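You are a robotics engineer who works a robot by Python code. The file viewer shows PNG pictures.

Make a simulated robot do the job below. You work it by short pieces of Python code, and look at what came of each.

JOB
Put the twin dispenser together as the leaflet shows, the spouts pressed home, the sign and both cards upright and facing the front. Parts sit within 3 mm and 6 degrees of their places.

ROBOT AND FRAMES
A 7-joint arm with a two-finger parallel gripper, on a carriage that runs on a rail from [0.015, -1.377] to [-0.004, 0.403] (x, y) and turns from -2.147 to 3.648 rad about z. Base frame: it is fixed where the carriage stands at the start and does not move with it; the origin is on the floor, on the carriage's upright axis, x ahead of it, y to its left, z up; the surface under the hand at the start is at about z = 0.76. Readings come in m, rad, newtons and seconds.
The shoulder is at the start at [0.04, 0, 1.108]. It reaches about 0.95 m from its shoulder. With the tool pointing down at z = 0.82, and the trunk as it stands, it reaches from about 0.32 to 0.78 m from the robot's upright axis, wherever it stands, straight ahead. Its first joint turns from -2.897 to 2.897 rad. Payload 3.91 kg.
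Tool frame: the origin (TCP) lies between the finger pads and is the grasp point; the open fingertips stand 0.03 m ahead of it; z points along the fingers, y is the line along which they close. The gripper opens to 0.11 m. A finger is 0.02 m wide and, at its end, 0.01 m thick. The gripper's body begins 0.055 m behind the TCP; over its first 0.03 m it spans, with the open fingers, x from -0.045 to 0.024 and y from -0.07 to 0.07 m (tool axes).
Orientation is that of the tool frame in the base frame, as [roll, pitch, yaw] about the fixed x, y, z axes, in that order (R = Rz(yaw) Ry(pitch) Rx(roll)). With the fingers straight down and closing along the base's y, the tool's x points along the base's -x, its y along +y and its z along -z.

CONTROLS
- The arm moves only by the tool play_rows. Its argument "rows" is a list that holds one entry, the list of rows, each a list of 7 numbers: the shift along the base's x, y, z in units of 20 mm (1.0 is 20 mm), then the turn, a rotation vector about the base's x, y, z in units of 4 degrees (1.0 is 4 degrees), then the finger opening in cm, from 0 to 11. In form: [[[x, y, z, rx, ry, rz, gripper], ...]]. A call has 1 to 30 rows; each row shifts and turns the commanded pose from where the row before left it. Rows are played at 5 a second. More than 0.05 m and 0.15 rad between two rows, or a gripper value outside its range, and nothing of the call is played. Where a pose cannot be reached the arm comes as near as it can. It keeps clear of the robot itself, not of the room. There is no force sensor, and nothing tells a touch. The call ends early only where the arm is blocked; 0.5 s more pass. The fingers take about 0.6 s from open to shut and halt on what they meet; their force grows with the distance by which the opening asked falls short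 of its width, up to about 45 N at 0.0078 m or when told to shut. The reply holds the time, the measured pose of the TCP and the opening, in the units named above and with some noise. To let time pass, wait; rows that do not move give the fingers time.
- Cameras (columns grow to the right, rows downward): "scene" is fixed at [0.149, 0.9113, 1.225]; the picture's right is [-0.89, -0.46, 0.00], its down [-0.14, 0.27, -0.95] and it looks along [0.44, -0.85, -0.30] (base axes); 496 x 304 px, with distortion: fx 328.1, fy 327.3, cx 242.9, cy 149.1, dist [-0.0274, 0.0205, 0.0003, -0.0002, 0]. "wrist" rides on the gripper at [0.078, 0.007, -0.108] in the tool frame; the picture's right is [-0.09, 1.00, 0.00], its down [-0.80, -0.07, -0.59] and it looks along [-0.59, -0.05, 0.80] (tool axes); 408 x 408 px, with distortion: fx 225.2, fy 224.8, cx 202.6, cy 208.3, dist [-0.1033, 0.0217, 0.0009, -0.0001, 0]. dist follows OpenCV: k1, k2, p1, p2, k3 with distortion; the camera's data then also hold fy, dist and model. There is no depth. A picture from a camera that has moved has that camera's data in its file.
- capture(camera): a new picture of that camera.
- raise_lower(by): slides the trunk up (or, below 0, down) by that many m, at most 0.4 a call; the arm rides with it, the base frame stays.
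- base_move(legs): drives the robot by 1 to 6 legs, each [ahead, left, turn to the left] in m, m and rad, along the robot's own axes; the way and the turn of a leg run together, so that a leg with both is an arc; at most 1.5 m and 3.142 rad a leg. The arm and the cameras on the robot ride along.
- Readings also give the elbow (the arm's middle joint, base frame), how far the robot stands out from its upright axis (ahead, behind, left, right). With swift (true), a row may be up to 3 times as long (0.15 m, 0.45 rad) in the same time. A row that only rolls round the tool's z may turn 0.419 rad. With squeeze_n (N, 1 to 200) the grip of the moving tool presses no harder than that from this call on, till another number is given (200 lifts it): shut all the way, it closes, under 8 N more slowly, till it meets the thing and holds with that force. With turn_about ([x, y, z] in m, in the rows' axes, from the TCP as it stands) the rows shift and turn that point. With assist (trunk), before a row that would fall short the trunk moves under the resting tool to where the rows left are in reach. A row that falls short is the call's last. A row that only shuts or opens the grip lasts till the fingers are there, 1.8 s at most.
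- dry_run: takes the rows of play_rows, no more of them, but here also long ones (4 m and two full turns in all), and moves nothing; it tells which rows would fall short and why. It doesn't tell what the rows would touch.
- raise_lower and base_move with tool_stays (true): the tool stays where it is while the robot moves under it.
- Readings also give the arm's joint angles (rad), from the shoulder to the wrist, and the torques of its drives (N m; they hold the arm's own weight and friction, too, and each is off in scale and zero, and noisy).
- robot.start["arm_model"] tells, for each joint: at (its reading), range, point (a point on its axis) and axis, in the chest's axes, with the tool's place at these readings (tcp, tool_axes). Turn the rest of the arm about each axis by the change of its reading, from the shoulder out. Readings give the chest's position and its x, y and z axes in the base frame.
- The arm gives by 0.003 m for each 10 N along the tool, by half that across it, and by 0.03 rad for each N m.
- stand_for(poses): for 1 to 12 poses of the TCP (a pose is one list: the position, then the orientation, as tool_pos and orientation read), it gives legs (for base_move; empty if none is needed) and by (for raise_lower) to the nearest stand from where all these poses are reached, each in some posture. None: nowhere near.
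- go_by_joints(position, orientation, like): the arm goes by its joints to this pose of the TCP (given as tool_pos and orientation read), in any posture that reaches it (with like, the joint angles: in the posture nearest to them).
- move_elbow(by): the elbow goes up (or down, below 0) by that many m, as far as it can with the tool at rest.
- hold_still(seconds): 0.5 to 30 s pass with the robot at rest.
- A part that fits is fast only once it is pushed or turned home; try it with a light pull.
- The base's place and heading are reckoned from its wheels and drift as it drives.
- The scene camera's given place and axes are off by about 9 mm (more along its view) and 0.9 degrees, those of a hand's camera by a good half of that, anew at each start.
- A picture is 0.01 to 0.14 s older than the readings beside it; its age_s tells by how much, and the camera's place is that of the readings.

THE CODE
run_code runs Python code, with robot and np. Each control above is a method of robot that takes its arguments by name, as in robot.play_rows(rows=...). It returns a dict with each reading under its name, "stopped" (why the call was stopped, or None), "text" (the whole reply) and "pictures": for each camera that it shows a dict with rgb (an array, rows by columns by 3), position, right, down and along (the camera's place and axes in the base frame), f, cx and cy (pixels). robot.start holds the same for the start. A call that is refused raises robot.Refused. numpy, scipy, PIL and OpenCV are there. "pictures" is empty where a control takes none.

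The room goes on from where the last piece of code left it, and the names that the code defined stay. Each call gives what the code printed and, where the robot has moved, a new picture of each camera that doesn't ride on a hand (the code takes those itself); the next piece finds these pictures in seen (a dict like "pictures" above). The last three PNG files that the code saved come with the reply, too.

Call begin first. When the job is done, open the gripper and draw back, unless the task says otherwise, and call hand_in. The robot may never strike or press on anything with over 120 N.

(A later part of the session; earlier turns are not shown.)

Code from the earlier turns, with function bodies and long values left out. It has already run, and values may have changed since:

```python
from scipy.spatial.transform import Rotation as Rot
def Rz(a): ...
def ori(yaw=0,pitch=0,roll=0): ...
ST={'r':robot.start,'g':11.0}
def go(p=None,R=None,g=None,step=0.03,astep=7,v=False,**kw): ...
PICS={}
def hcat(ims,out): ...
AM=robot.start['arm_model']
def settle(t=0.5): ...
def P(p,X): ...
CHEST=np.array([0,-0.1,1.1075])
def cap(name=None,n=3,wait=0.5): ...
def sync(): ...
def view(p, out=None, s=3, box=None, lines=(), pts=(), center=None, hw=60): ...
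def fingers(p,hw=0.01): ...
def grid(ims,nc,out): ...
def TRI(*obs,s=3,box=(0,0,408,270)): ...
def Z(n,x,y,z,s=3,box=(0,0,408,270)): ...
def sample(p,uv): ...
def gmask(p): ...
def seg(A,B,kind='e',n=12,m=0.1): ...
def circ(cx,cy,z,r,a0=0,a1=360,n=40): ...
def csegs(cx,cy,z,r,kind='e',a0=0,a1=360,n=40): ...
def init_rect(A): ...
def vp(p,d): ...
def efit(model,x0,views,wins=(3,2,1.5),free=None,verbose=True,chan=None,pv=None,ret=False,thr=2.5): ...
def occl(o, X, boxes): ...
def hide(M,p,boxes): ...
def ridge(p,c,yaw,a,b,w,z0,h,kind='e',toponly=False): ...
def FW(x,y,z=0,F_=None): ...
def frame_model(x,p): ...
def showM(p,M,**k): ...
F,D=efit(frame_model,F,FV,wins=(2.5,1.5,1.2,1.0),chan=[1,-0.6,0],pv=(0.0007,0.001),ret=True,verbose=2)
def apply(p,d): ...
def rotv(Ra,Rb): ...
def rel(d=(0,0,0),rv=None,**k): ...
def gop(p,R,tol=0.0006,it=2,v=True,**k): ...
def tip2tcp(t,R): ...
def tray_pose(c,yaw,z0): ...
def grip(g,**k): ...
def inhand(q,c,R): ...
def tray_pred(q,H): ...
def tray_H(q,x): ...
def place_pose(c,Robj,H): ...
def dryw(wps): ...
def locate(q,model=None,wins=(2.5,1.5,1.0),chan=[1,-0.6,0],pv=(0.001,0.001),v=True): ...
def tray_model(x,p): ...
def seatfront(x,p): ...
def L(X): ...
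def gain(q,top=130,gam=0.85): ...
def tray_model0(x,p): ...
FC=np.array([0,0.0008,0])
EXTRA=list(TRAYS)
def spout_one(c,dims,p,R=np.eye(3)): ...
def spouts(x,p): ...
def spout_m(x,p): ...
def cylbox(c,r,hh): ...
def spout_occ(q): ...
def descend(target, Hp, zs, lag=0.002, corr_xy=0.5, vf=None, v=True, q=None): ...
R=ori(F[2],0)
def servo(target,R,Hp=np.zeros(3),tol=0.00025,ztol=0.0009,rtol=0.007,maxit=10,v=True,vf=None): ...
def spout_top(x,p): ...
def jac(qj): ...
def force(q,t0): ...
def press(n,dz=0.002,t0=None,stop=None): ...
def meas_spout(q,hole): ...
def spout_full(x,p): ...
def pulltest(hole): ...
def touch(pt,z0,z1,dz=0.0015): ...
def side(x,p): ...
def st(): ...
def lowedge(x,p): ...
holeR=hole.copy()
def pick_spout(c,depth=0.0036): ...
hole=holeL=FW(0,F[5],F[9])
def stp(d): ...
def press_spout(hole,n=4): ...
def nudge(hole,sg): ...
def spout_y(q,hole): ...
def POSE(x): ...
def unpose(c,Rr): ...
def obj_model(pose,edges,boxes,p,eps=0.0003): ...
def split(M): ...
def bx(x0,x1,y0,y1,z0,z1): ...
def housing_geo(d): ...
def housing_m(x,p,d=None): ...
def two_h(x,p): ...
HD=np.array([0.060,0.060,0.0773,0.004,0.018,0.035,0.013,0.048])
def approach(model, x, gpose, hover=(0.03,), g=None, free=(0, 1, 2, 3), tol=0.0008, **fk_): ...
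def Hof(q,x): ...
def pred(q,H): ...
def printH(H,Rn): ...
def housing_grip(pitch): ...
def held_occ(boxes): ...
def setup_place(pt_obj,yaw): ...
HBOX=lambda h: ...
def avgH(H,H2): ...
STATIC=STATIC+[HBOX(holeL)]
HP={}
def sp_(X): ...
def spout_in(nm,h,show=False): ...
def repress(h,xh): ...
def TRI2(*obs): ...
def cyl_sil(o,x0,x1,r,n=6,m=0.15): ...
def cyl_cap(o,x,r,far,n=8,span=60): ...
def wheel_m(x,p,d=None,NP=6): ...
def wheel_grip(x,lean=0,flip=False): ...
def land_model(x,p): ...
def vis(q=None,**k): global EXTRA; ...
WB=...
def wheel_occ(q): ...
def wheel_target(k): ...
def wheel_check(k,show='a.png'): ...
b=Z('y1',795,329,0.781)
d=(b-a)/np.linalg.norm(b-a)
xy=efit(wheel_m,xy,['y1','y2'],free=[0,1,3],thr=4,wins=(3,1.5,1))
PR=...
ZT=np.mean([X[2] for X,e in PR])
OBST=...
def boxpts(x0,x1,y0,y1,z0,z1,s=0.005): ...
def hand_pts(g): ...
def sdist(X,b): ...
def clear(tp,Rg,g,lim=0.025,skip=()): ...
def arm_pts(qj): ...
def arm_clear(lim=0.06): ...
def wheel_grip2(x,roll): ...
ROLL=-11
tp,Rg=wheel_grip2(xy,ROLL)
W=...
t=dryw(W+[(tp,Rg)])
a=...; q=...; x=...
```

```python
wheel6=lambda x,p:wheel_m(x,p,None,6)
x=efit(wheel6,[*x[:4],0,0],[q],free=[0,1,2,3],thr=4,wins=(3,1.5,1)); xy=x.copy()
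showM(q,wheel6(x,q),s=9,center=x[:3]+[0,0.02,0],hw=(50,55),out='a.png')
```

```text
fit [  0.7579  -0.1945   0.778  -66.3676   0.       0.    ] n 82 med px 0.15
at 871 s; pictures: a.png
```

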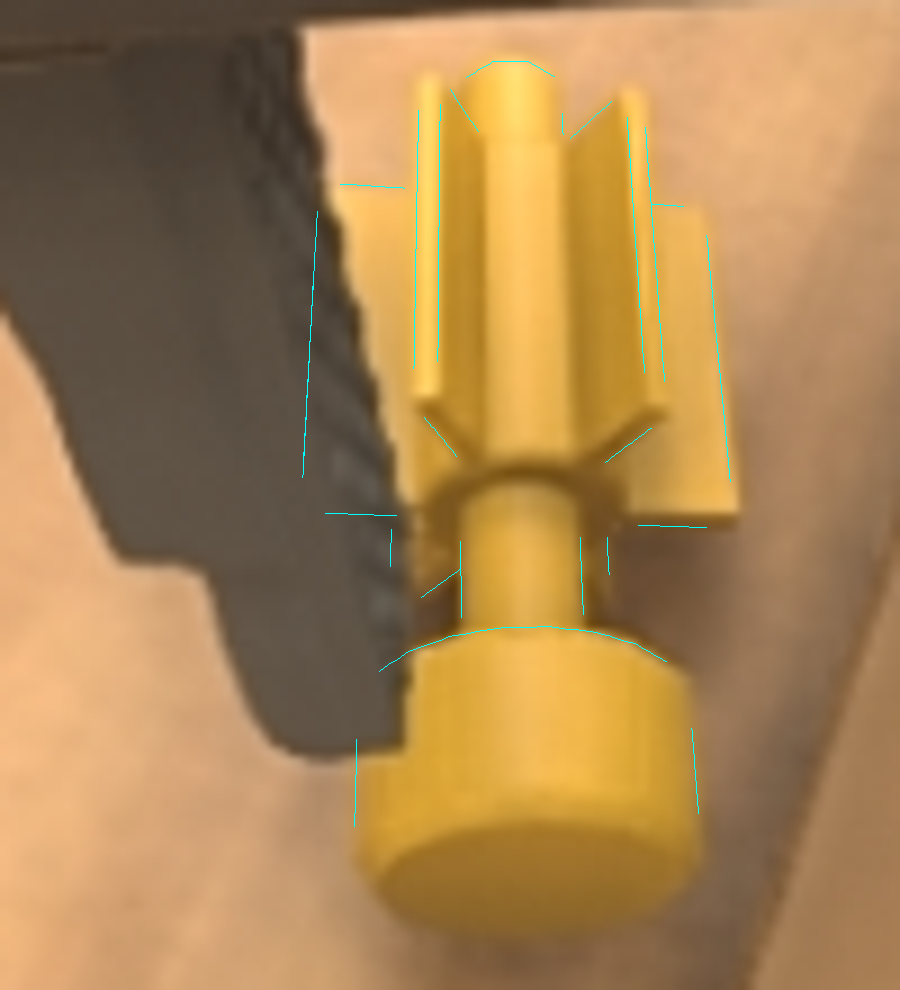

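```python
tp,Rg=wheel_grip2(xy,ROLL); print(clear(tp,Rg,0.046))
rel(tp-Rg[:,2]*0.028-q['tp'],rotv(Rg,q['tR']),step=0.01); q=cap(); x=efit(wheel6,xy,[q],free=[0,1,2,3],thr=4,wins=(2,1.5,1)); tp,Rg=wheel_grip2(x,ROLL); print(Rg.T@(tp-q['tp']),arm_clear())
rel(tp-q['tp'],step=0.007); q=cap('w2'); x=efit(wheel6,x,[q],free=[0,1,2,3],thr=4,wins=(2,1.5,1)); tp,Rg=wheel_grip2(x,ROLL); e=Rg.T@(tp-q['tp']); print(e,arm_clear())
assert np.linalg.norm(e)<0.003
H=Hof(q,x); Rn=ori(0,0,ROLL).T; printH(H,Rn)
print(grip(2.0,squeeze_n=45)); rel([0.004,0.002,0.04],step=0.008); q=cap()
x=efit(wheel6,pred(q,H),[q],thr=3,wins=(3,1.5,1),verbose=2); printH(Hof(q,x),Rn)
showM(q,wheel6(x,q),s=9,center=x[:3]+[-0.016,0.037,0],hw=(55,55),out='a.png')
```

```text
[(3, 'tips', 'base'), (4, 'tips', 'table'), (15, 'body', 'shelf')]
fit [  0.7576  -0.1941   0.7784 -66.0916   0.       0.    ] n 100 med px 0.16 
[-0.0004  0.0009  0.0287] [(40, 'postR'), (46, 'hR')]
fit [  0.7577  -0.193    0.78   -66.3862   0.       0.    ] n 57 med px 0.22 
[ 0.0008  0.0003 -0.0025] [(26, 'hR'), (37, 'postR'), (52, 'shelf')]
H [-50.17   1.44  20.61] rot [-0.22  0.15 -0.28]
0.0298
fit [  0.7625  -0.1903   0.8217 -65.75    -0.5223  -0.5395] n 31 med px 0.12 sd*1e3 [  0.16   0.46   0.59 357.96 355.21 349.42]
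H [-49.47   1.43  19.1 ] rot [ 0.35 -0.46 -0.83]
at 878 s; pictures: scene, a.png
```

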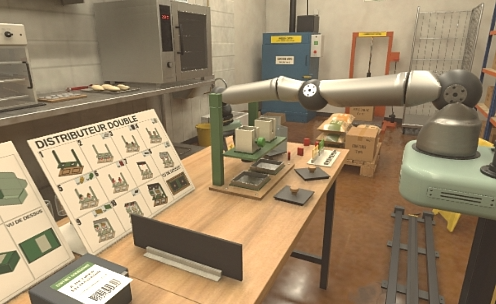

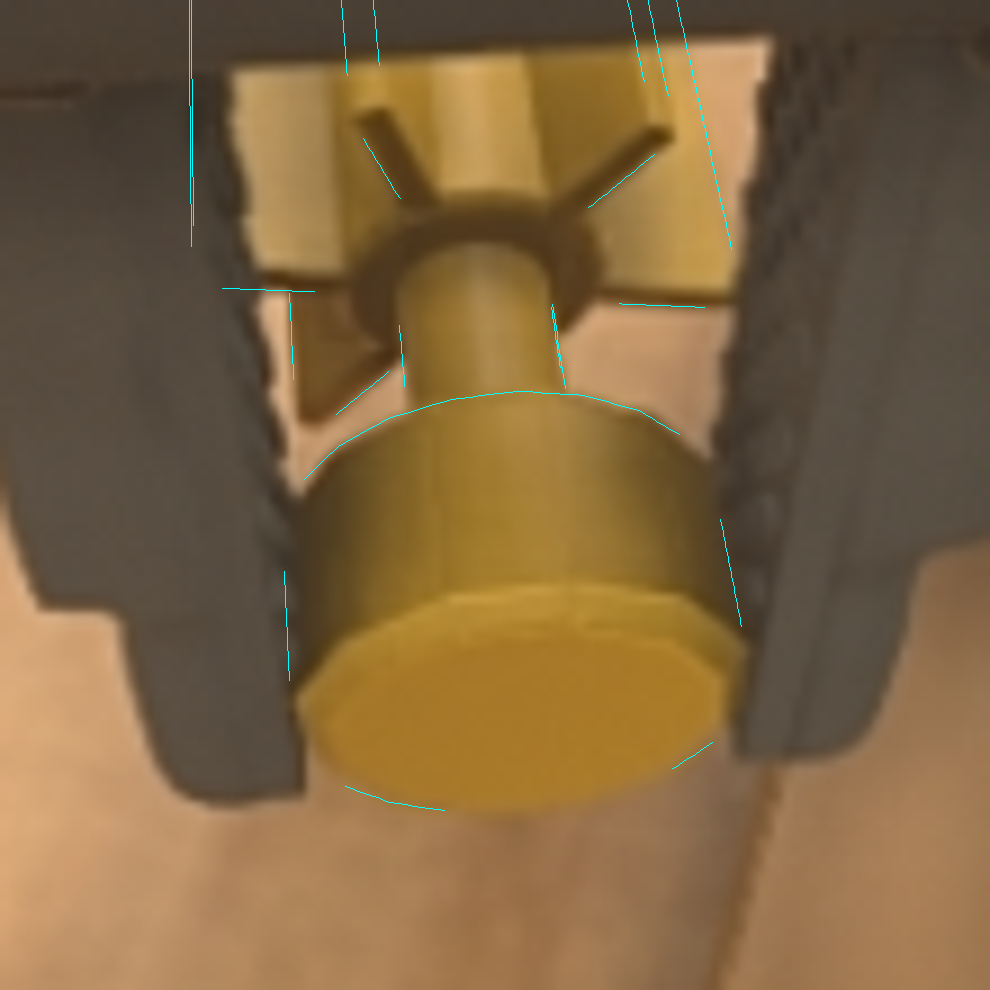

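```python
H=(np.array([-0.0497,0.0011,0.0197]),Rot.from_rotvec(np.radians([0.1,-0.2,-0.5])).as_matrix()@Rn)
tgt=wheel_target('R'); Rg=Rz(HP['R'][3])@H[1].T; Hb=H[0]; OCC=wheel_occ
W=[(ST['p']+[0.0,0.005,0.10],ST['R']),([0.738,-0.125,1.05],ori(-66,0,-5)),([0.725,-0.115,1.15],ori(-66,0,0)),([0.60,-0.13,1.15],ori(-30,0,-5)),(tgt+[-0.01,0,0.11]-Rg@Hb,Rg)]
t=dryw(W); print(t); assert t.startswith('every')
for p_,R_ in W: go(p_,R_,step=0.02); print(arm_clear())
go(tgt+[0,0,0.075]-Rg@Hb,Rg,step=0.01)
q=servo(tgt+[0,0,0.070],Rg,Hb,tol=0.0005); print(clear(tgt-Rg@Hb,Rg,0.046))
showM(q,q['M']+wheel6(pred(q,H),q),s=4,out='a.png')
```

```text
every row is in reach
[(59, 'postR')]
[]
[]
[]
[]
  servo 0 [10.47  0.29 -4.68] [-0.22  0.38  0.  ]
  servo 3 [ 0.05 -0.17  0.3 ] [-0.27  0.07 -0.05]
[(8, 'fing', 'hR'), (9, 'tips', 'hR'), (19, 'tips', 'shelf')]
at 892 s; pictures: scene, a.png
```

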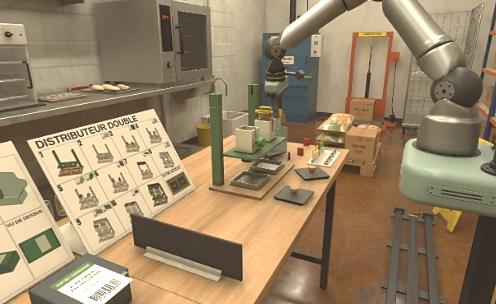

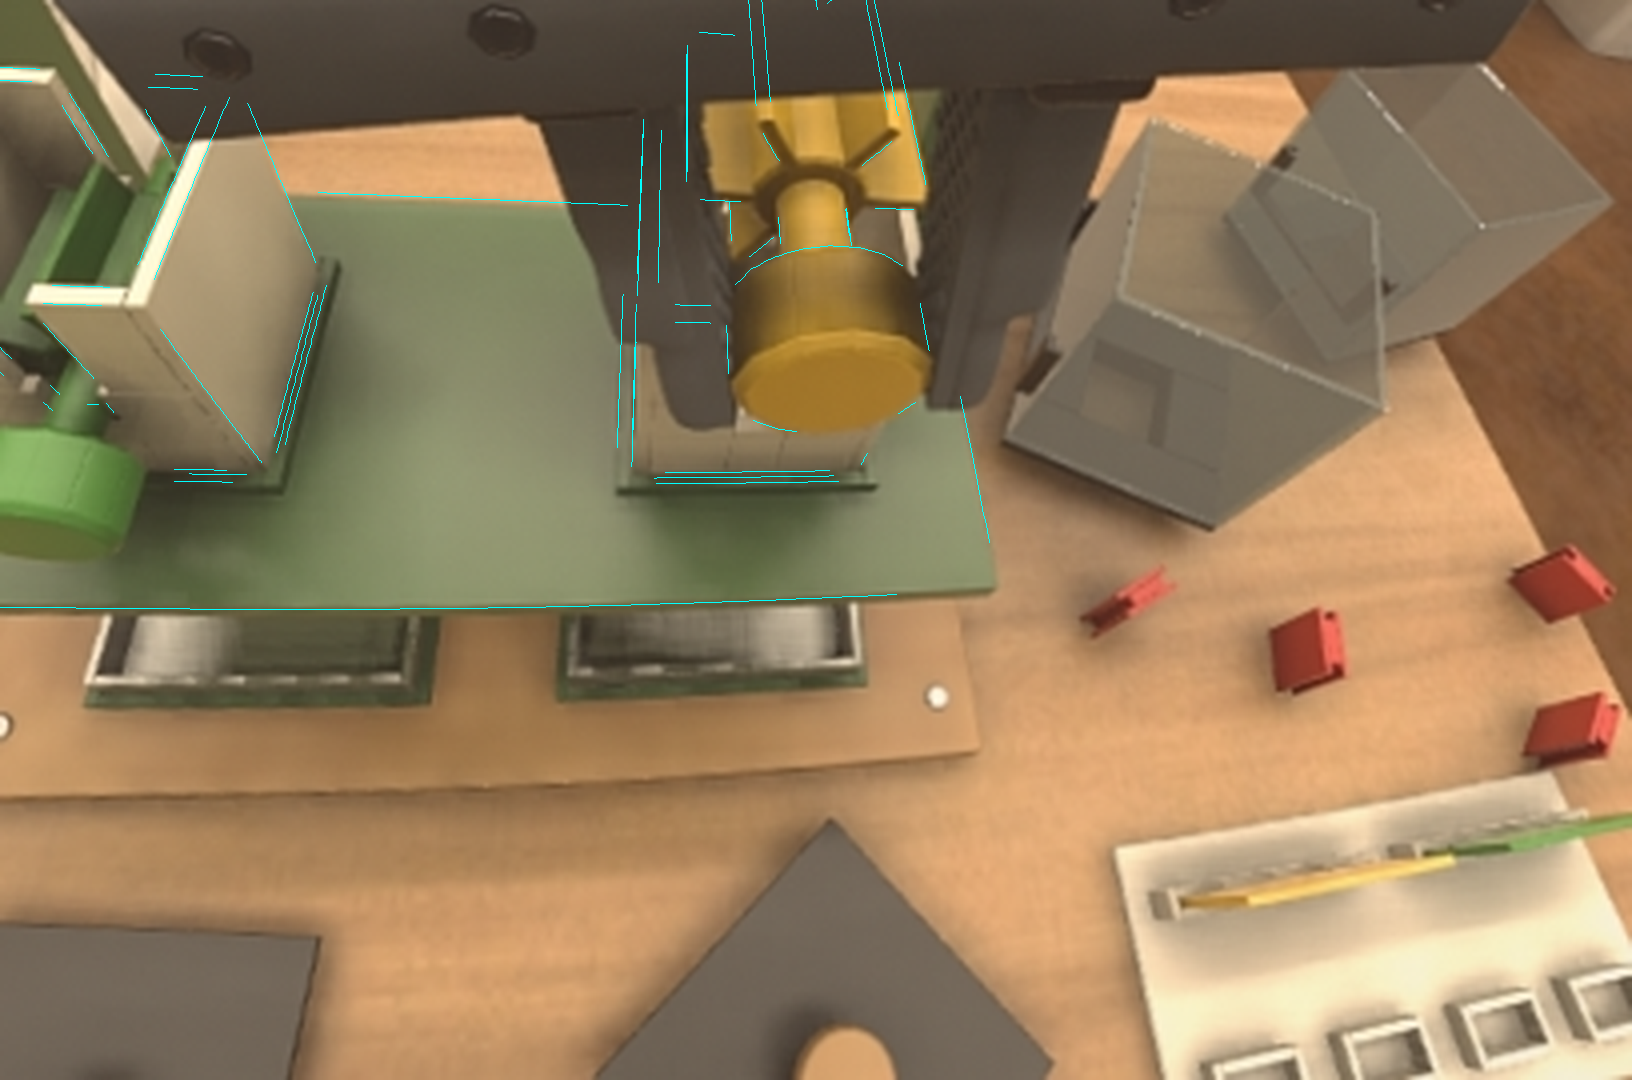

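```python
print('cmd offset',(ST['p']-q['tp'])*1000); ST['p']=q['tp'].copy(); ST['R']=q['tR'].copy()
ok,q=descend(tgt,Hb,tgt[2]+np.array([0.062,0.054,0.047,0.04,0.03,0.02,0.015]),q=q,lag=0.0025); print(ok)
if ok:
    q=servo(tgt+[0,0,0.0135],Rg,Hb,tol=0.0003)
    ok,q=descend(tgt,Hb,tgt[2]+np.array([0.011,0.009,0.007,0.005,0.003,0.0015,0.0003]),q=q,lag=0.002); print(ok)
view(q,'a.png',s=8,center=tgt+[-0.04,0,0],hw=(80,60))
```

```text
cmd offset [10.6448  0.2744  1.8829]
  down to 0.9826 at [-0.38 -0.12 62.14] lag 0.1 rot [-0.03 -0.06  0.  ] tq [  1.61 -19.99  -8.08]
  down to 0.9746 at [ 0.62  0.73 53.85] lag -0.1 rot [ 0.05 -0.09  0.06] tq [  1.73 -20.22  -7.7 ]
  down to 0.9676 at [-0.53 -0.1  46.19] lag -0.8 rot [-0.01 -0.08  0.03] tq [  1.53 -19.68  -7.79]
  down to 0.9606 at [-1.15 -0.84 40.29] lag 0.3 rot [ 0.03 -0.03  0.04] tq [  1.3  -19.97  -7.66]
  down to 0.9506 at [-0.5  -0.36 31.06] lag 1.1 rot [-0.01 -0.06 -0.  ] tq [  1.63 -20.28  -7.67]
  down to 0.9406 at [ 1.25  0.37 19.47] lag -0.5 rot [-0.05 -0.05  0.01] tq [  1.27 -20.35  -7.54]
  down to 0.9356 at [ 0.12 -0.04 14.47] lag -0.5 rot [-0.   -0.09  0.  ] tq [  1.54 -20.25  -7.26]
True
  servo 0 [-0.02  0.03 -0.86] [-0.27  0.15 -0.04]
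  down to 0.9316 at [-0.14  0.08 10.71] lag -0.3 rot [ 0.05 -0.02 -0.02] tq [  1.35 -20.8   -7.14]
  down to 0.9296 at [-0.    0.09  9.55] lag 0.5 rot [ 0.05 -0.04  0.01] tq [  1.65 -20.55  -7.31]
  down to 0.9276 at [ 0.04 -0.12  7.03] lag 0.0 rot [-0.01 -0.02 -0.02] tq [  1.52 -20.65  -7.15]
  down to 0.9256 at [ 0.03 -0.06  5.51] lag 0.5 rot [ 0.05 -0.    0.02] tq [  1.65 -20.76  -7.39]
  down to 0.9236 at [-0.23 -0.13  3.34] lag 0.3 rot [ 0.03 -0.   -0.03] tq [  1.54 -20.69  -7.26]
  down to 0.9221 at [-0.05  0.61  2.58] lag 1.1 rot [ 0.04 -0.06 -0.02] tq [  1.58 -20.75  -7.14]
  down to 0.9209 at [-0.16 -0.37  0.67] lag 0.4 rot [-0.01 -0.06  0.04] tq [  1.36 -20.61  -7.56]
True
at 909 s; pictures: scene, a.png
```

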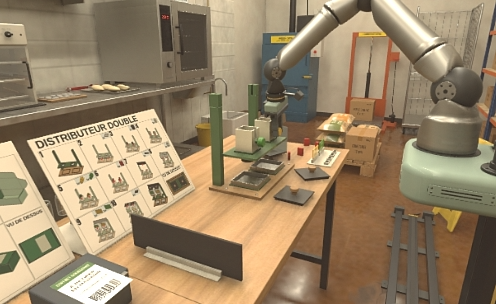

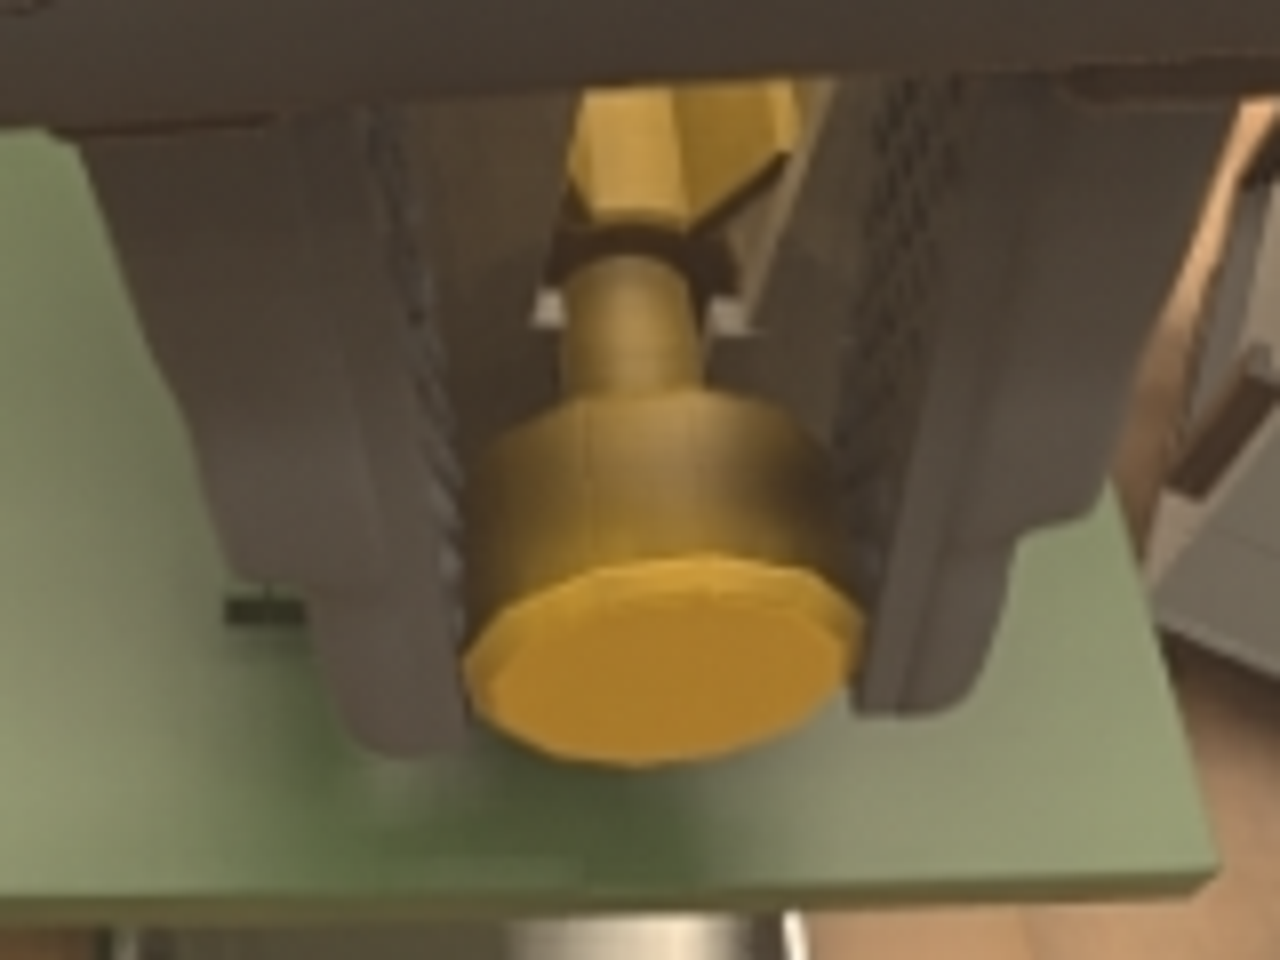

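```python
rel([0,0,-0.0008]); grip(4.6); rel(-ST['R'][:,2]*0.06+[-0.003,0,0],step=0.012); OCC=None; grip(11)
STATIC.extend([(wheel_target('R')+Rz(F[2])@bc,F[2],np.array(h)+0.0005) for bc,h in WB[:2]])
OBST['knobR']=(wheel_target('R')+[-0.045,0,0],F[2],[0.016,0.016,0.016])
def wheel_check(k):
    tgt=wheel_target(k); NP,ph=(8,22.5) if k=='L' else (6,0)
    go(HP[k][:3]+[0.005,0,0.055],R); q=vis(cap(n=5)); PICS['top'+k]=q
    c,Rr=POSE(HP[k]); hb=[(c+Rr@bc,HP[k][3],np.array(hh)+0.0005) for bc,hh in housing_geo(HD)[1]]
    m=lambda x,p:hide(wheel_m(x,p,None,NP),p,hb); best=None
    for d in(-10,-5,0,5,10):
        x=efit(m,[*tgt,F[2],0,ph+d],[q],thr=3,wins=(1.5,1),free=[0,1,3,5],verbose=False); print(k,'wheel rel mm',np.round((x[:3]-tgt)*1000,2),np.round(x[3:],1))
    return view(gain(q,200),s=7,center=tgt+[-0.01,0,0.01],hw=(55,65))
hcat([wheel_check('R'),wheel_check('L')][::-1],'a.png')
```

```text
R wheel rel mm [ 0.42 -0.04  0.  ] [ 1.1  0.  -9.7]
R wheel rel mm [ 0.51 -0.14  0.  ] [ 0.9  0.  -3.9]
R wheel rel mm [ 0.32 -0.12  0.  ] [1.  0.  2.9]
R wheel rel mm [ 0.27 -0.1   0.  ] [1.1 0.  3.4]
R wheel rel mm [0.49 0.07 0.  ] [ 1.2  0.  10.7]
L wheel rel mm [ 0.58 -0.87  0.  ] [ 0.6  0.  11.4]
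L wheel rel mm [ 0.6 -0.6  0. ] [ 0.9  0.  18.4]
L wheel rel mm [ 0.59 -0.61  0.  ] [ 0.9  0.  23.6]
L wheel rel mm [ 0.64 -0.54  0.  ] [ 0.9  0.  28.4]
L wheel rel mm [ 0.56 -0.43  0.  ] [ 1.1  0.  30.2]
at 916 s; pictures: scene, a.png
```

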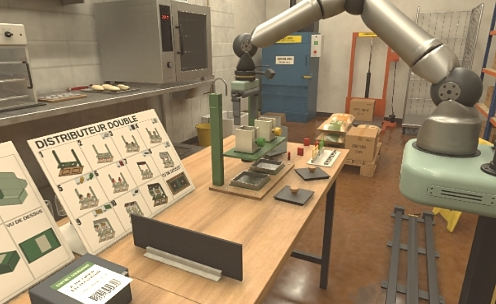

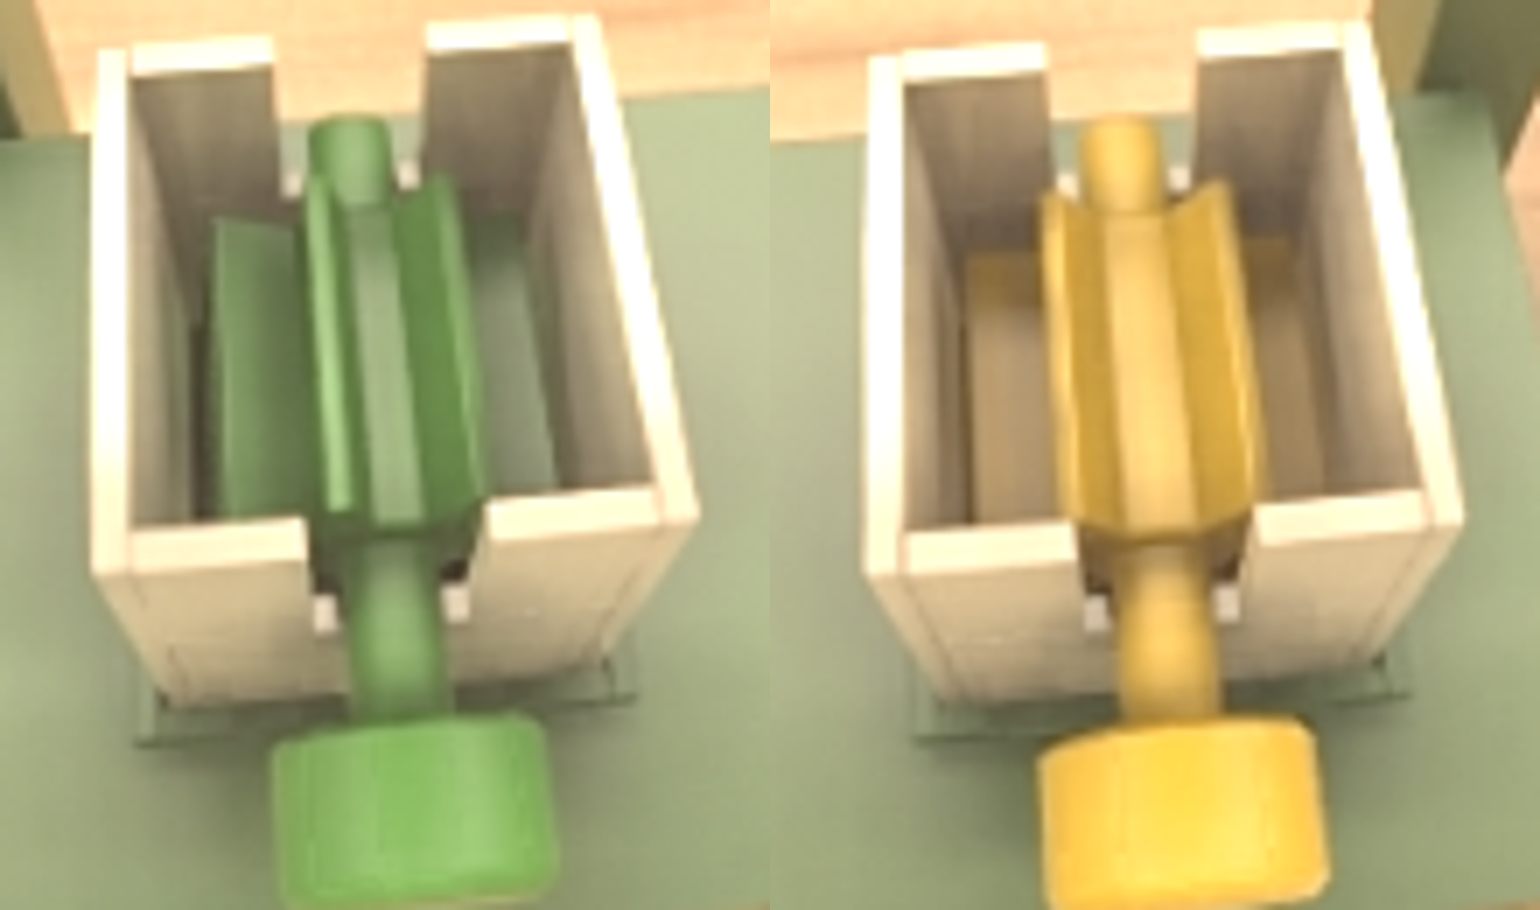

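```python
CD=np.array([0.010,0.027,0.035,0.017,0.0025])  # thickness (x), length (y), height, web length, flange thickness; origin top centre
def clip_geo(d):
    b,a,h,wl,ft=d; b/=2;a/=2;wl/=2; g=b-ft
    B=[bx(g,b,-a,a,-h,0),bx(-g,-b,-a,a,-h,0),bx(-b,b,-wl,wl,-h,0)]; E=[]
    for sx in(1,-1):
        for z in(0,-h): E.append(seg([sx*b,-a,z],[sx*b,a,z],n=8))
        for sy in(1,-1):
            E+=[seg([sx*b,sy*a,0],[sx*b,sy*a,-h],n=8),seg([sx*g,sy*a,0],[sx*g,sy*a,-h],n=6),seg([sx*g,sy*a,0],[sx*g,sy*wl,0],n=2,m=0.35)]
            for z in(0,-h): E.append(seg([sx*g,sy*a,z],[sx*b,sy*a,z],n=1,m=0.5))
    for sy in(1,-1): E.append(seg([-g,sy*wl,0],[g,sy*wl,0],n=2,m=0.35))
    return E,B
def clip_m(x,p,d=None): return split(obj_model(x[:6],*clip_geo(CD if d is None else d),p,eps=0.0002))
CL=[]
for n,(a,b) in (('g6',((397,668),(449,636))),('g6',((601,742),(606,671))),('g3',((587,676),(666,613))),('g3',((381,499),(440,556)))):
    A=Z(n,*a,0.795);B_=Z(n,*b,0.795); d=B_-A; CL.append(np.array([*(A+B_)/2,np.degrees(np.arctan2(d[1],d[0]))-90,0,0])); print(CL[-1],np.linalg.norm(d))
def clips(x,p): return sum([clip_m([x[3*i],x[3*i+1],x[12],x[3*i+2],0,0],p,x[13:]) for i in range(4)],[])
x0=np.r_[np.array(CL)[:,[0,1,3]].ravel(),0.795,CD]
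x,D=efit(clips,x0,['g2','g3','g4','g6'],pv=(0.0007,0.001),ret=True,verbose=2,wins=(2.5,1.5,1,1),thr=4)
CD=x[13:].copy(); CL=[np.array([x[3*i],x[3*i+1],x[12],x[3*i+2],0,0]) for i in range(4)]
Q=[apply(PICS[n],d) for n,d in zip(['g2','g3','g4'],D)]
grid([showM(q,clips(x,q),s=8,center=c[:3]-[0,0,0.017],hw=25 if k<2 else 25) for k,q in enumerate(Q) for c in CL],4,'a.png')
```

```text
[   0.572    -0.3303    0.795  -152.9566    0.        0.    ] 0.024531154532572198
[  0.5474  -0.4059   0.795  -98.8246   0.       0.    ] 0.0254378933973789
[  0.5638  -0.556    0.795  -59.6484   0.       0.    ] 0.02554462114446429
[   0.5046   -0.5222    0.795  -132.3714    0.        0.    ] 0.02456018466914298
fit [   0.5714   -0.3306 -156.7169    0.5467   -0.4054 -103.8478    0.5635   -0.5561  -60.3178    0.5042   -0.5223 -134.1307    0.7949    0.0093    0.0257
    0.0344    0.0169    0.0021] n 953 med px 0.16 sd*1e3 [  0.41   0.77 330.38   0.38   0.55 342.37   0.39   0.4  174.42   0.39   0.37 229.82   0.89   0.07   0.11   0.2    0.13   0.05]
at 916 s; pictures: a.png
```

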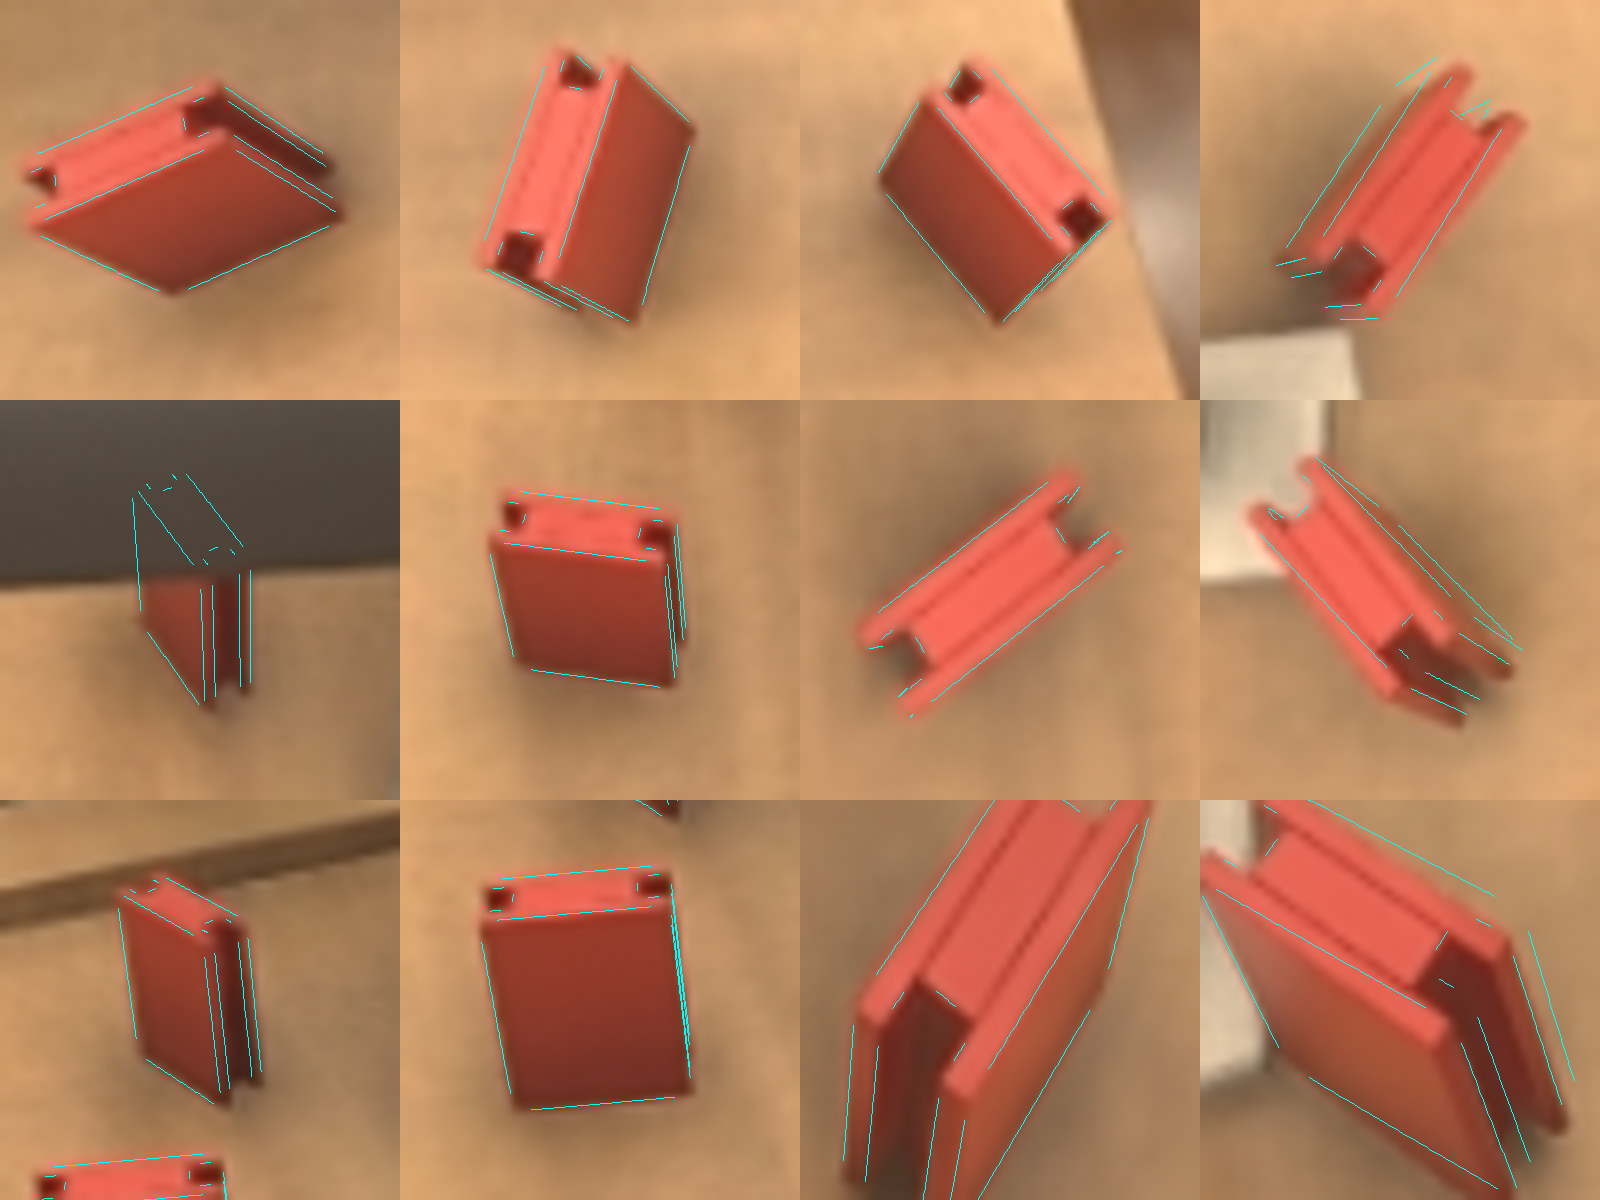

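```python
best=[]
for dy in(-0.0015,0,0.0015):
  for dx in(-0.0015,0,0.0015):
    x=CL[3]+[dx,dy,0,0,0,0]; x=efit(clip_m,x,Q,free=[0,1,3],wins=(2,1.5,1),thr=4)
    best.append(x)
```

```text
fit [   0.5031   -0.5233    0.7949 -136.6438    0.        0.    ] n 158 med px 0.2 
fit [   0.5035   -0.5229    0.7949 -139.6709    0.        0.    ] n 215 med px 0.15 
fit [   0.5048   -0.5242    0.7949 -136.3544    0.        0.    ] n 143 med px 0.3 
fit [   0.5035   -0.5229    0.7949 -139.6654    0.        0.    ] n 215 med px 0.16 
fit [   0.5042   -0.5223    0.7949 -134.2706    0.        0.    ] n 147 med px 0.27 
fit [   0.5042   -0.5223    0.7949 -134.0538    0.        0.    ] n 138 med px 0.26 
fit [   0.5033   -0.5226    0.7949 -139.0274    0.        0.    ] n 157 med px 0.19 
fit [   0.5042   -0.5222    0.7949 -134.033     0.        0.    ] n 139 med px 0.27 
fit [   0.505    -0.5217    0.7949 -131.3236    0.        0.    ] n 103 med px 0.31
at 916 s; pictures: none, as the robot has not moved
```

```python
CL[3]=best[1].copy()
c1=TRI2(('g2',972,1010,4),('g3',269,451,3),('g4',234,547,3)); c2=TRI2(('g2',513,1056,4),('g4',265,313,3)); print(c1,c2)
c3=TRI2(('g5',219,695,3),('g4',271,274,3)); print(Z('g5',219,695,c1[0][2]),Z('g5',404,766,c1[0][2]))
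OBST['cards']=([0.469,-0.415,0.788],0,[0.008,0.105,0.028]); OBST['rack']=([0.44,-0.415,0.768],0,[0.047,0.105,0.009]); OBST['lid2']=([0.436,-0.2,0.778],45,[0.05,0.05,0.018])
OBST['hop1']=([0.6655,-0.360,0.825],-25.5,[0.0495,0.0495,0.065])
for i,c in enumerate(CL): OBST['clip%d'%i]=(c[:3]-[0,0,0.017],c[3],[0.005,0.013,0.0175])
CP=20
def clip_grip(sg,pitch=None,depth=0.011):
    def f(x):
        Rg=ori(x[3]+sg*90,CP if pitch is None else pitch); return tip2tcp(np.array(x[:3])+[0,0,-depth]+Rz(x[3]+sg*90)@[0.002,0,0],Rg),Rg
    return f
for i,c in enumerate(CL):
    for sg in(1,-1):
        tp,Rg=clip_grip(sg)(c); print(i,round(c[3]+sg*90),clear(tp,Rg,0.026,0.02,skip=['clip%d'%i]))
def clip_target(k,sx): 
    c,Rr=POSE(HP[k]); return c+Rr@[sx*0.028,0,-HD[5]]
for k in 'LR':
  for sx in(1,-1):
    for sg in(1,-1):
        t=clip_target(k,sx); tp,Rg=clip_grip(sg)([*(t+[0,0,CD[2]]),F[2],0,0]); print(k,sx,sg,clear(tp,Rg,0.022,0.03,skip=['h'+k]))
```

```text
(array([ 0.4708, -0.5051,  0.819 ]), array([0.5, 0.2, 0.7])) (array([ 0.4701, -0.426 ,  0.8196]), array([0.3, 0.2]))
[ 0.4686 -0.3227  0.819 ] [ 0.4701 -0.4025  0.819 ]
0 -67 [(0, 'cam', 'shelf'), (13, 'body', 'hop1'), (17, 'cam', 'knobR'), (19, 'body', 'shelf'), (20, 'tips', 'table')]
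0 -247 [(-30, 'body', 'hop1'), (-3, 'fing', 'hop1'), (14, 'neck', 'hop1'), (19, 'tips', 'hop1'), (20, 'tips', 'table')]
1 -14 [(20, 'tips', 'table')]
1 -194 [(-10, 'body', 'hop1'), (6, 'cam', 'hop1'), (6, 'fing', 'hop1'), (16, 'cam', 'hop2'), (16, 'neck', 'hop1'), (20, 'tips', 'table')]
2 30 [(20, 'tips', 'table')]
2 -150 [(-4, 'cam', 'hop2'), (20, 'tips', 'table')]
3 -50 [(0, 'fing', 'cards'), (2, 'tips', 'cards'), (7, 'tips', 'rack'), (20, 'tips', 'table')]
3 -230 [(8, 'tips', 'cards'), (10, 'tips', 'rack'), (18, 'fing', 'cards'), (20, 'tips', 'table')]
L 1 1 []
L 1 -1 [(-11, 'body', 'postL'), (-1, 'neck', 'postL'), (14, 'cam', 'postL'), (14, 'fing', 'postL')]
L -1 1 [(10, 'tips', 'knobL')]
L -1 -1 [(10, 'tips', 'knobL')]
R 1 1 [(-11, 'body', 'postR'), (-2, 'neck', 'postR'), (13, 'fing', 'postR'), (28, 'cam', 'postR')]
R 1 -1 []
R -1 1 [(10, 'tips', 'knobR')]
R -1 -1 [(10, 'tips', 'knobR')]
at 916 s; pictures: none, as the robot has not moved
```

```python
OBST['cards']=([0.470,-0.415,0.7895],0,[0.003,0.092,0.03])
for i in(0,3):
  for sg in(1,-1):
    for pit in(-10,0,8,12,14,16,20,28):
        tp,Rg=clip_grip(sg,pit,0.010)(CL[i]); c=clear(tp,Rg,0.022,0.018,skip=['clip%d'%i,'table']); 
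        if not c or c[0][0]>2: print(i,round(CL[i][3]+sg*90),pit,c)
```

```text
0 -67 12 [(4, 'body', 'hop1'), (10, 'cam', 'shelf'), (15, 'box', 'hop1')]
0 -67 14 [(6, 'body', 'hop1'), (8, 'cam', 'shelf'), (17, 'box', 'hop1')]
0 -67 16 [(5, 'cam', 'shelf'), (8, 'body', 'hop1')]
0 -67 28 [(4, 'body', 'shelf'), (4, 'cam', 'shelf'), (10, 'neck', 'shelf'), (18, 'cam', 'knobR')]
0 -247 -10 [(3, 'body', 'hop1')]
3 -50 -10 [(10, 'tips', 'rack')]
3 -50 0 [(9, 'tips', 'rack')]
3 -50 8 [(8, 'tips', 'rack')]
3 -50 12 [(7, 'tips', 'rack'), (16, 'fing', 'cards'), (18, 'tips', 'cards')]
3 -50 14 [(7, 'tips', 'rack'), (14, 'fing', 'cards'), (17, 'tips', 'cards')]
3 -50 16 [(7, 'tips', 'rack'), (13, 'fing', 'cards'), (16, 'tips', 'cards')]
3 -50 20 [(7, 'tips', 'rack'), (10, 'fing', 'cards'), (14, 'tips', 'cards')]
3 -50 28 [(4, 'fing', 'cards'), (7, 'tips', 'rack'), (11, 'tips', 'cards')]
3 -230 -10 [(5, 'tips', 'rack'), (13, 'fing', 'cards'), (15, 'tips', 'cards')]
3 -230 0 [(7, 'tips', 'rack')]
3 -230 8 [(8, 'tips', 'rack')]
3 -230 12 [(9, 'tips', 'rack')]
3 -230 14 [(9, 'tips', 'rack')]
3 -230 16 [(10, 'tips', 'rack')]
3 -230 20 [(10, 'tips', 'rack')]
3 -230 28 [(11, 'tips', 'rack')]
at 916 s; pictures: none, as the robot has not moved
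```

```python
CP=15; CD=np.array([0.0093,0.0257,0.0346,0.0169,0.0021])
def score(model,x,q,thr=4):
    # share of visible model points with an edge within 0.4 px
    M=[m for m in model(x,q) if m[2]!='x']; X=np.concatenate([m[0] for m in M]); T=np.concatenate([m[1] for m in M])
    uv=P(q,X); t=P(q,X+T*1e-4)-uv; t/=np.linalg.norm(t,axis=1)[:,None]+1e-12; n=np.stack([-t[:,1],t[:,0]],1)
    ui=np.clip(uv.round().astype(int),0,407); ok=gmask(q)[ui[:,1],ui[:,0]]>0
    pr=sample(q,uv[:,None]+n[:,None]*np.array([-.5,.5])[None,:,None]); g=np.linalg.norm(pr[:,1]-pr[:,0],axis=1)
    return np.sqrt(g[ok]).sum()
def mfit(model,x,q,free,d=0.0012,dyaw=3,**k):
    res=[]
    for dd in([0,0,0],[d,0,0],[-d,0,0],[0,d,0],[0,-d,0],[0,0,dyaw],[0,0,-dyaw]):
        x0=np.array(x,float); x0[:2]+=dd[:2]; x0[3]+=dd[2]; y=efit(model,x0,[q],free=free,verbose=False,wins=(2,1.5,1),**k); res.append((score(model,y,q),y))
    res.sort(key=lambda a:-a[0]); return res[0][1]
def pick_clip(i,sg,g0=2.2):
    gp=clip_grip(sg,None,0.0105); x=CL[i].copy(); tp,Rg=gp(x); sk=['clip%d'%i,'table']
    go(np.array([tp[0],tp[1],1.0])-[0,0,0],Rg,g=g0); sync(); 
    go(tp+[0,0,0.09],Rg); go(tp+[0,0,0.035],Rg,step=0.015)
    for h in(0.018,0,0,0,0):
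        q=cap(); x=mfit(clip_m,x,q,[0,1,2,3] if h else [0,1],thr=4); tp,Rg=gp(x); e=tp+[0,0,h]-q['tp']; er=rotv(Rg,q['tR'])
        print('clip',np.round(x[:4],4),'e',np.round(e*1000,1),np.round(np.degrees(er),1))
        assert np.linalg.norm(x[:2]-CL[i][:2])<0.004
        if h==0 and np.linalg.norm(e)<0.001: break
        rel(e*(1 if np.linalg.norm(e)>0.003 else 0.7),er*(0.8 if np.linalg.norm(er)>0.005 else 0),step=0.008)
    else: q=cap(); x=mfit(clip_m,x,q,[0,1],thr=4)
    im0=showM(q,clip_m(x,q),s=12,center=x[:3]-[0,0,0.015],hw=(32,40))
    H=Hof(q,x); Rn=(Rz(sg*90)@ori(0,CP)).T; printH(H,Rn)
    print('grip',grip(0.0,squeeze_n=30)); settle(0.5); rel([0,0,0.03],step=0.008); q=cap(n=6); print(q['g'])
    H=(np.array([H[0][0],0.0006,H[0][2]]),Rn)
    x=efit(clip_m,pred(q,H),[q],free=[0,1,2],thr=3,wins=(1.5,1),verbose=2); printH(Hof(q,x),Rn)
    hcat([im0,showM(q,clip_m(pred(q,H),q),s=12,center=x[:3]-[0,0,0.015],hw=(32,40))],'a.png'); del OBST['clip%d'%i]
    return H,q
go([0.55,-0.25,1.04],R)
H,q=pick_clip(1,1)
```

```text
clip [   0.5472   -0.4045    0.7939 -103.8273] e [  0.4  -0.3 -17.2] [ 0.1 -0.   0.2]
clip [   0.5476   -0.405     0.7939 -103.8273] e [ -0.5  -0.3 -18.8] [ 0.1 -0.1  0.2]
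clip [   0.5476   -0.4051    0.7939 -103.8273] e [-0.3  0.5  0.8] [ 0.2 -0.1  0.2]
H [-0.63  1.32 18.47] rot [-0.27 -0.01 -0.13]
grip 0.0084
0.0084
fit [   0.5469   -0.4065    0.8264 -104.0213   -0.1811    0.0315] n 33 med px 0.1 sd*1e3 [0.66 0.22 0.8 ]
H [-0.51  0.3  18.33] rot [0. 0. 0.]
at 931 s; pictures: scene, a.png
```

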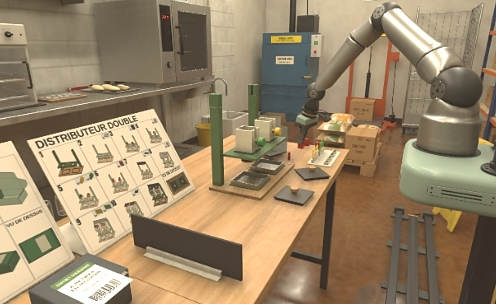

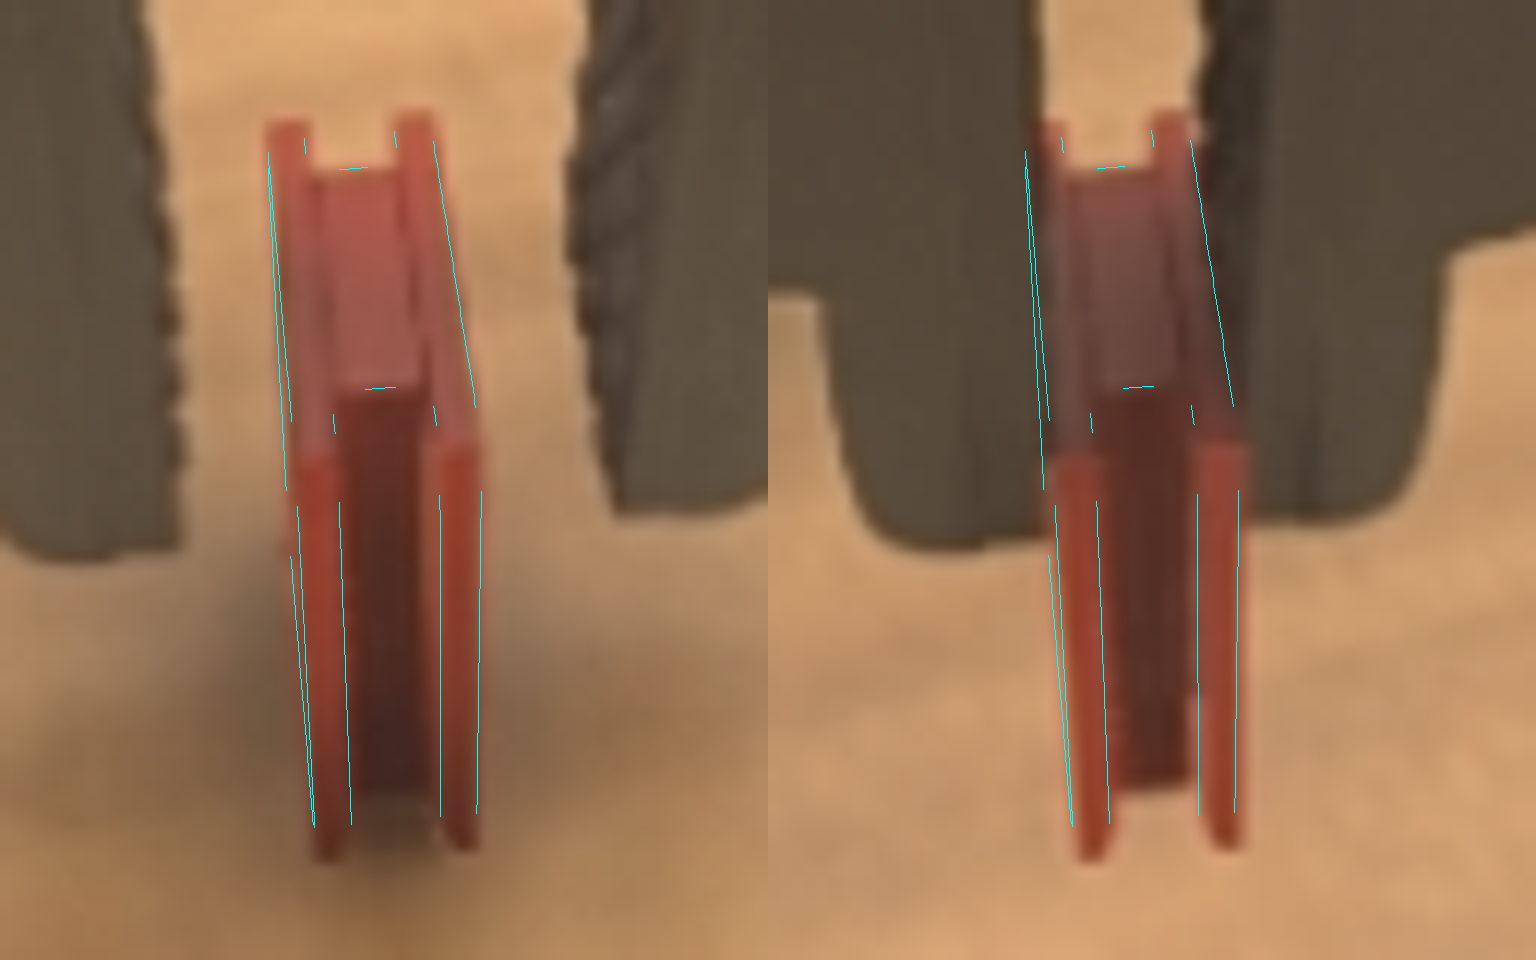

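```python
Rn=H[1]; H=(np.array([-0.00055,0.0003,0.0184]),Rn)
CB=[bx(-0.005,0.005,-0.0132,0.0132,-0.035,0)]
def hvis(k):
    def f(q=None):
        global EXTRA
        q=q or cap(); c=wheel_target(k)
        ex=[(c+Rz(F[2])@bc,F[2],np.array(h)+0.0005) for bc,h in WB]+(OCC(q) if OCC else [])+PLACED
        EXTRA=STATIC+(OCC(q) if OCC else [])
        M=hide(housing_m(HP[k],q),q,ex)
        q1=locate(q,model=lambda x,p:M,v=False,wins=(2.5,1.5),pv=(0.0015,0.0015))
        ex=[(c+Rz(F[2])@bc,F[2],np.array(h)+0.0005) for bc,h in WB]+(OCC(q1) if OCC else [])+PLACED
        M=hide(housing_m(HP[k],q1),q1,ex)
        r=locate(q1,model=lambda x,p:M,v=False,wins=(1.2,1),pv=(0.0015,0.001)); r['M']=M; r['raw']=q; return r
    return f
PLACED=[]
def clip_setup(k,sx):
    global OCC,tgt,Rg,Hb,vf
    OCC=held_occ(CB); tgt=clip_target(k,sx); vf=hvis(k); Hb=H[0]+H[1]@[0,0,-CD[2]]
    want=ori(HP[k][3]+(90 if k=='L' else -90),CP)
    Rg=min([Rz(HP[k][3]+a)@H[1].T for a in(0,180)],key=lambda R_:np.linalg.norm(rotv(R_,want)))
clip_setup('L',1)
go([0.54,-0.40,1.03],ST['R']); go([0.56,-0.2,1.06],ori(45,CP)); go(tgt+[-0.03,-0.02,0.075]-Rg@Hb,Rg); sync(); go(tgt+[0,0,0.055]-Rg@Hb,Rg,step=0.015); go(tgt+[0,0,0.041]-Rg@Hb,Rg,step=0.008)
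q=servo(tgt+[0,0,0.038],Rg,Hb,tol=0.0003,vf=vf)
showM(q,q['M']+clip_m(pred(q,H),q),s=7,center=tgt+[-0.015,0,0.03],hw=(100,75),out='a.png')
```

```text
servo 0 [-0.96 -0.44 -2.71] [ 0.03  0.1  -0.02]
  servo 1 [-0.12  0.18 -0.33] [ 0.12  0.1  -0.01]
at 940 s; pictures: scene, a.png
```

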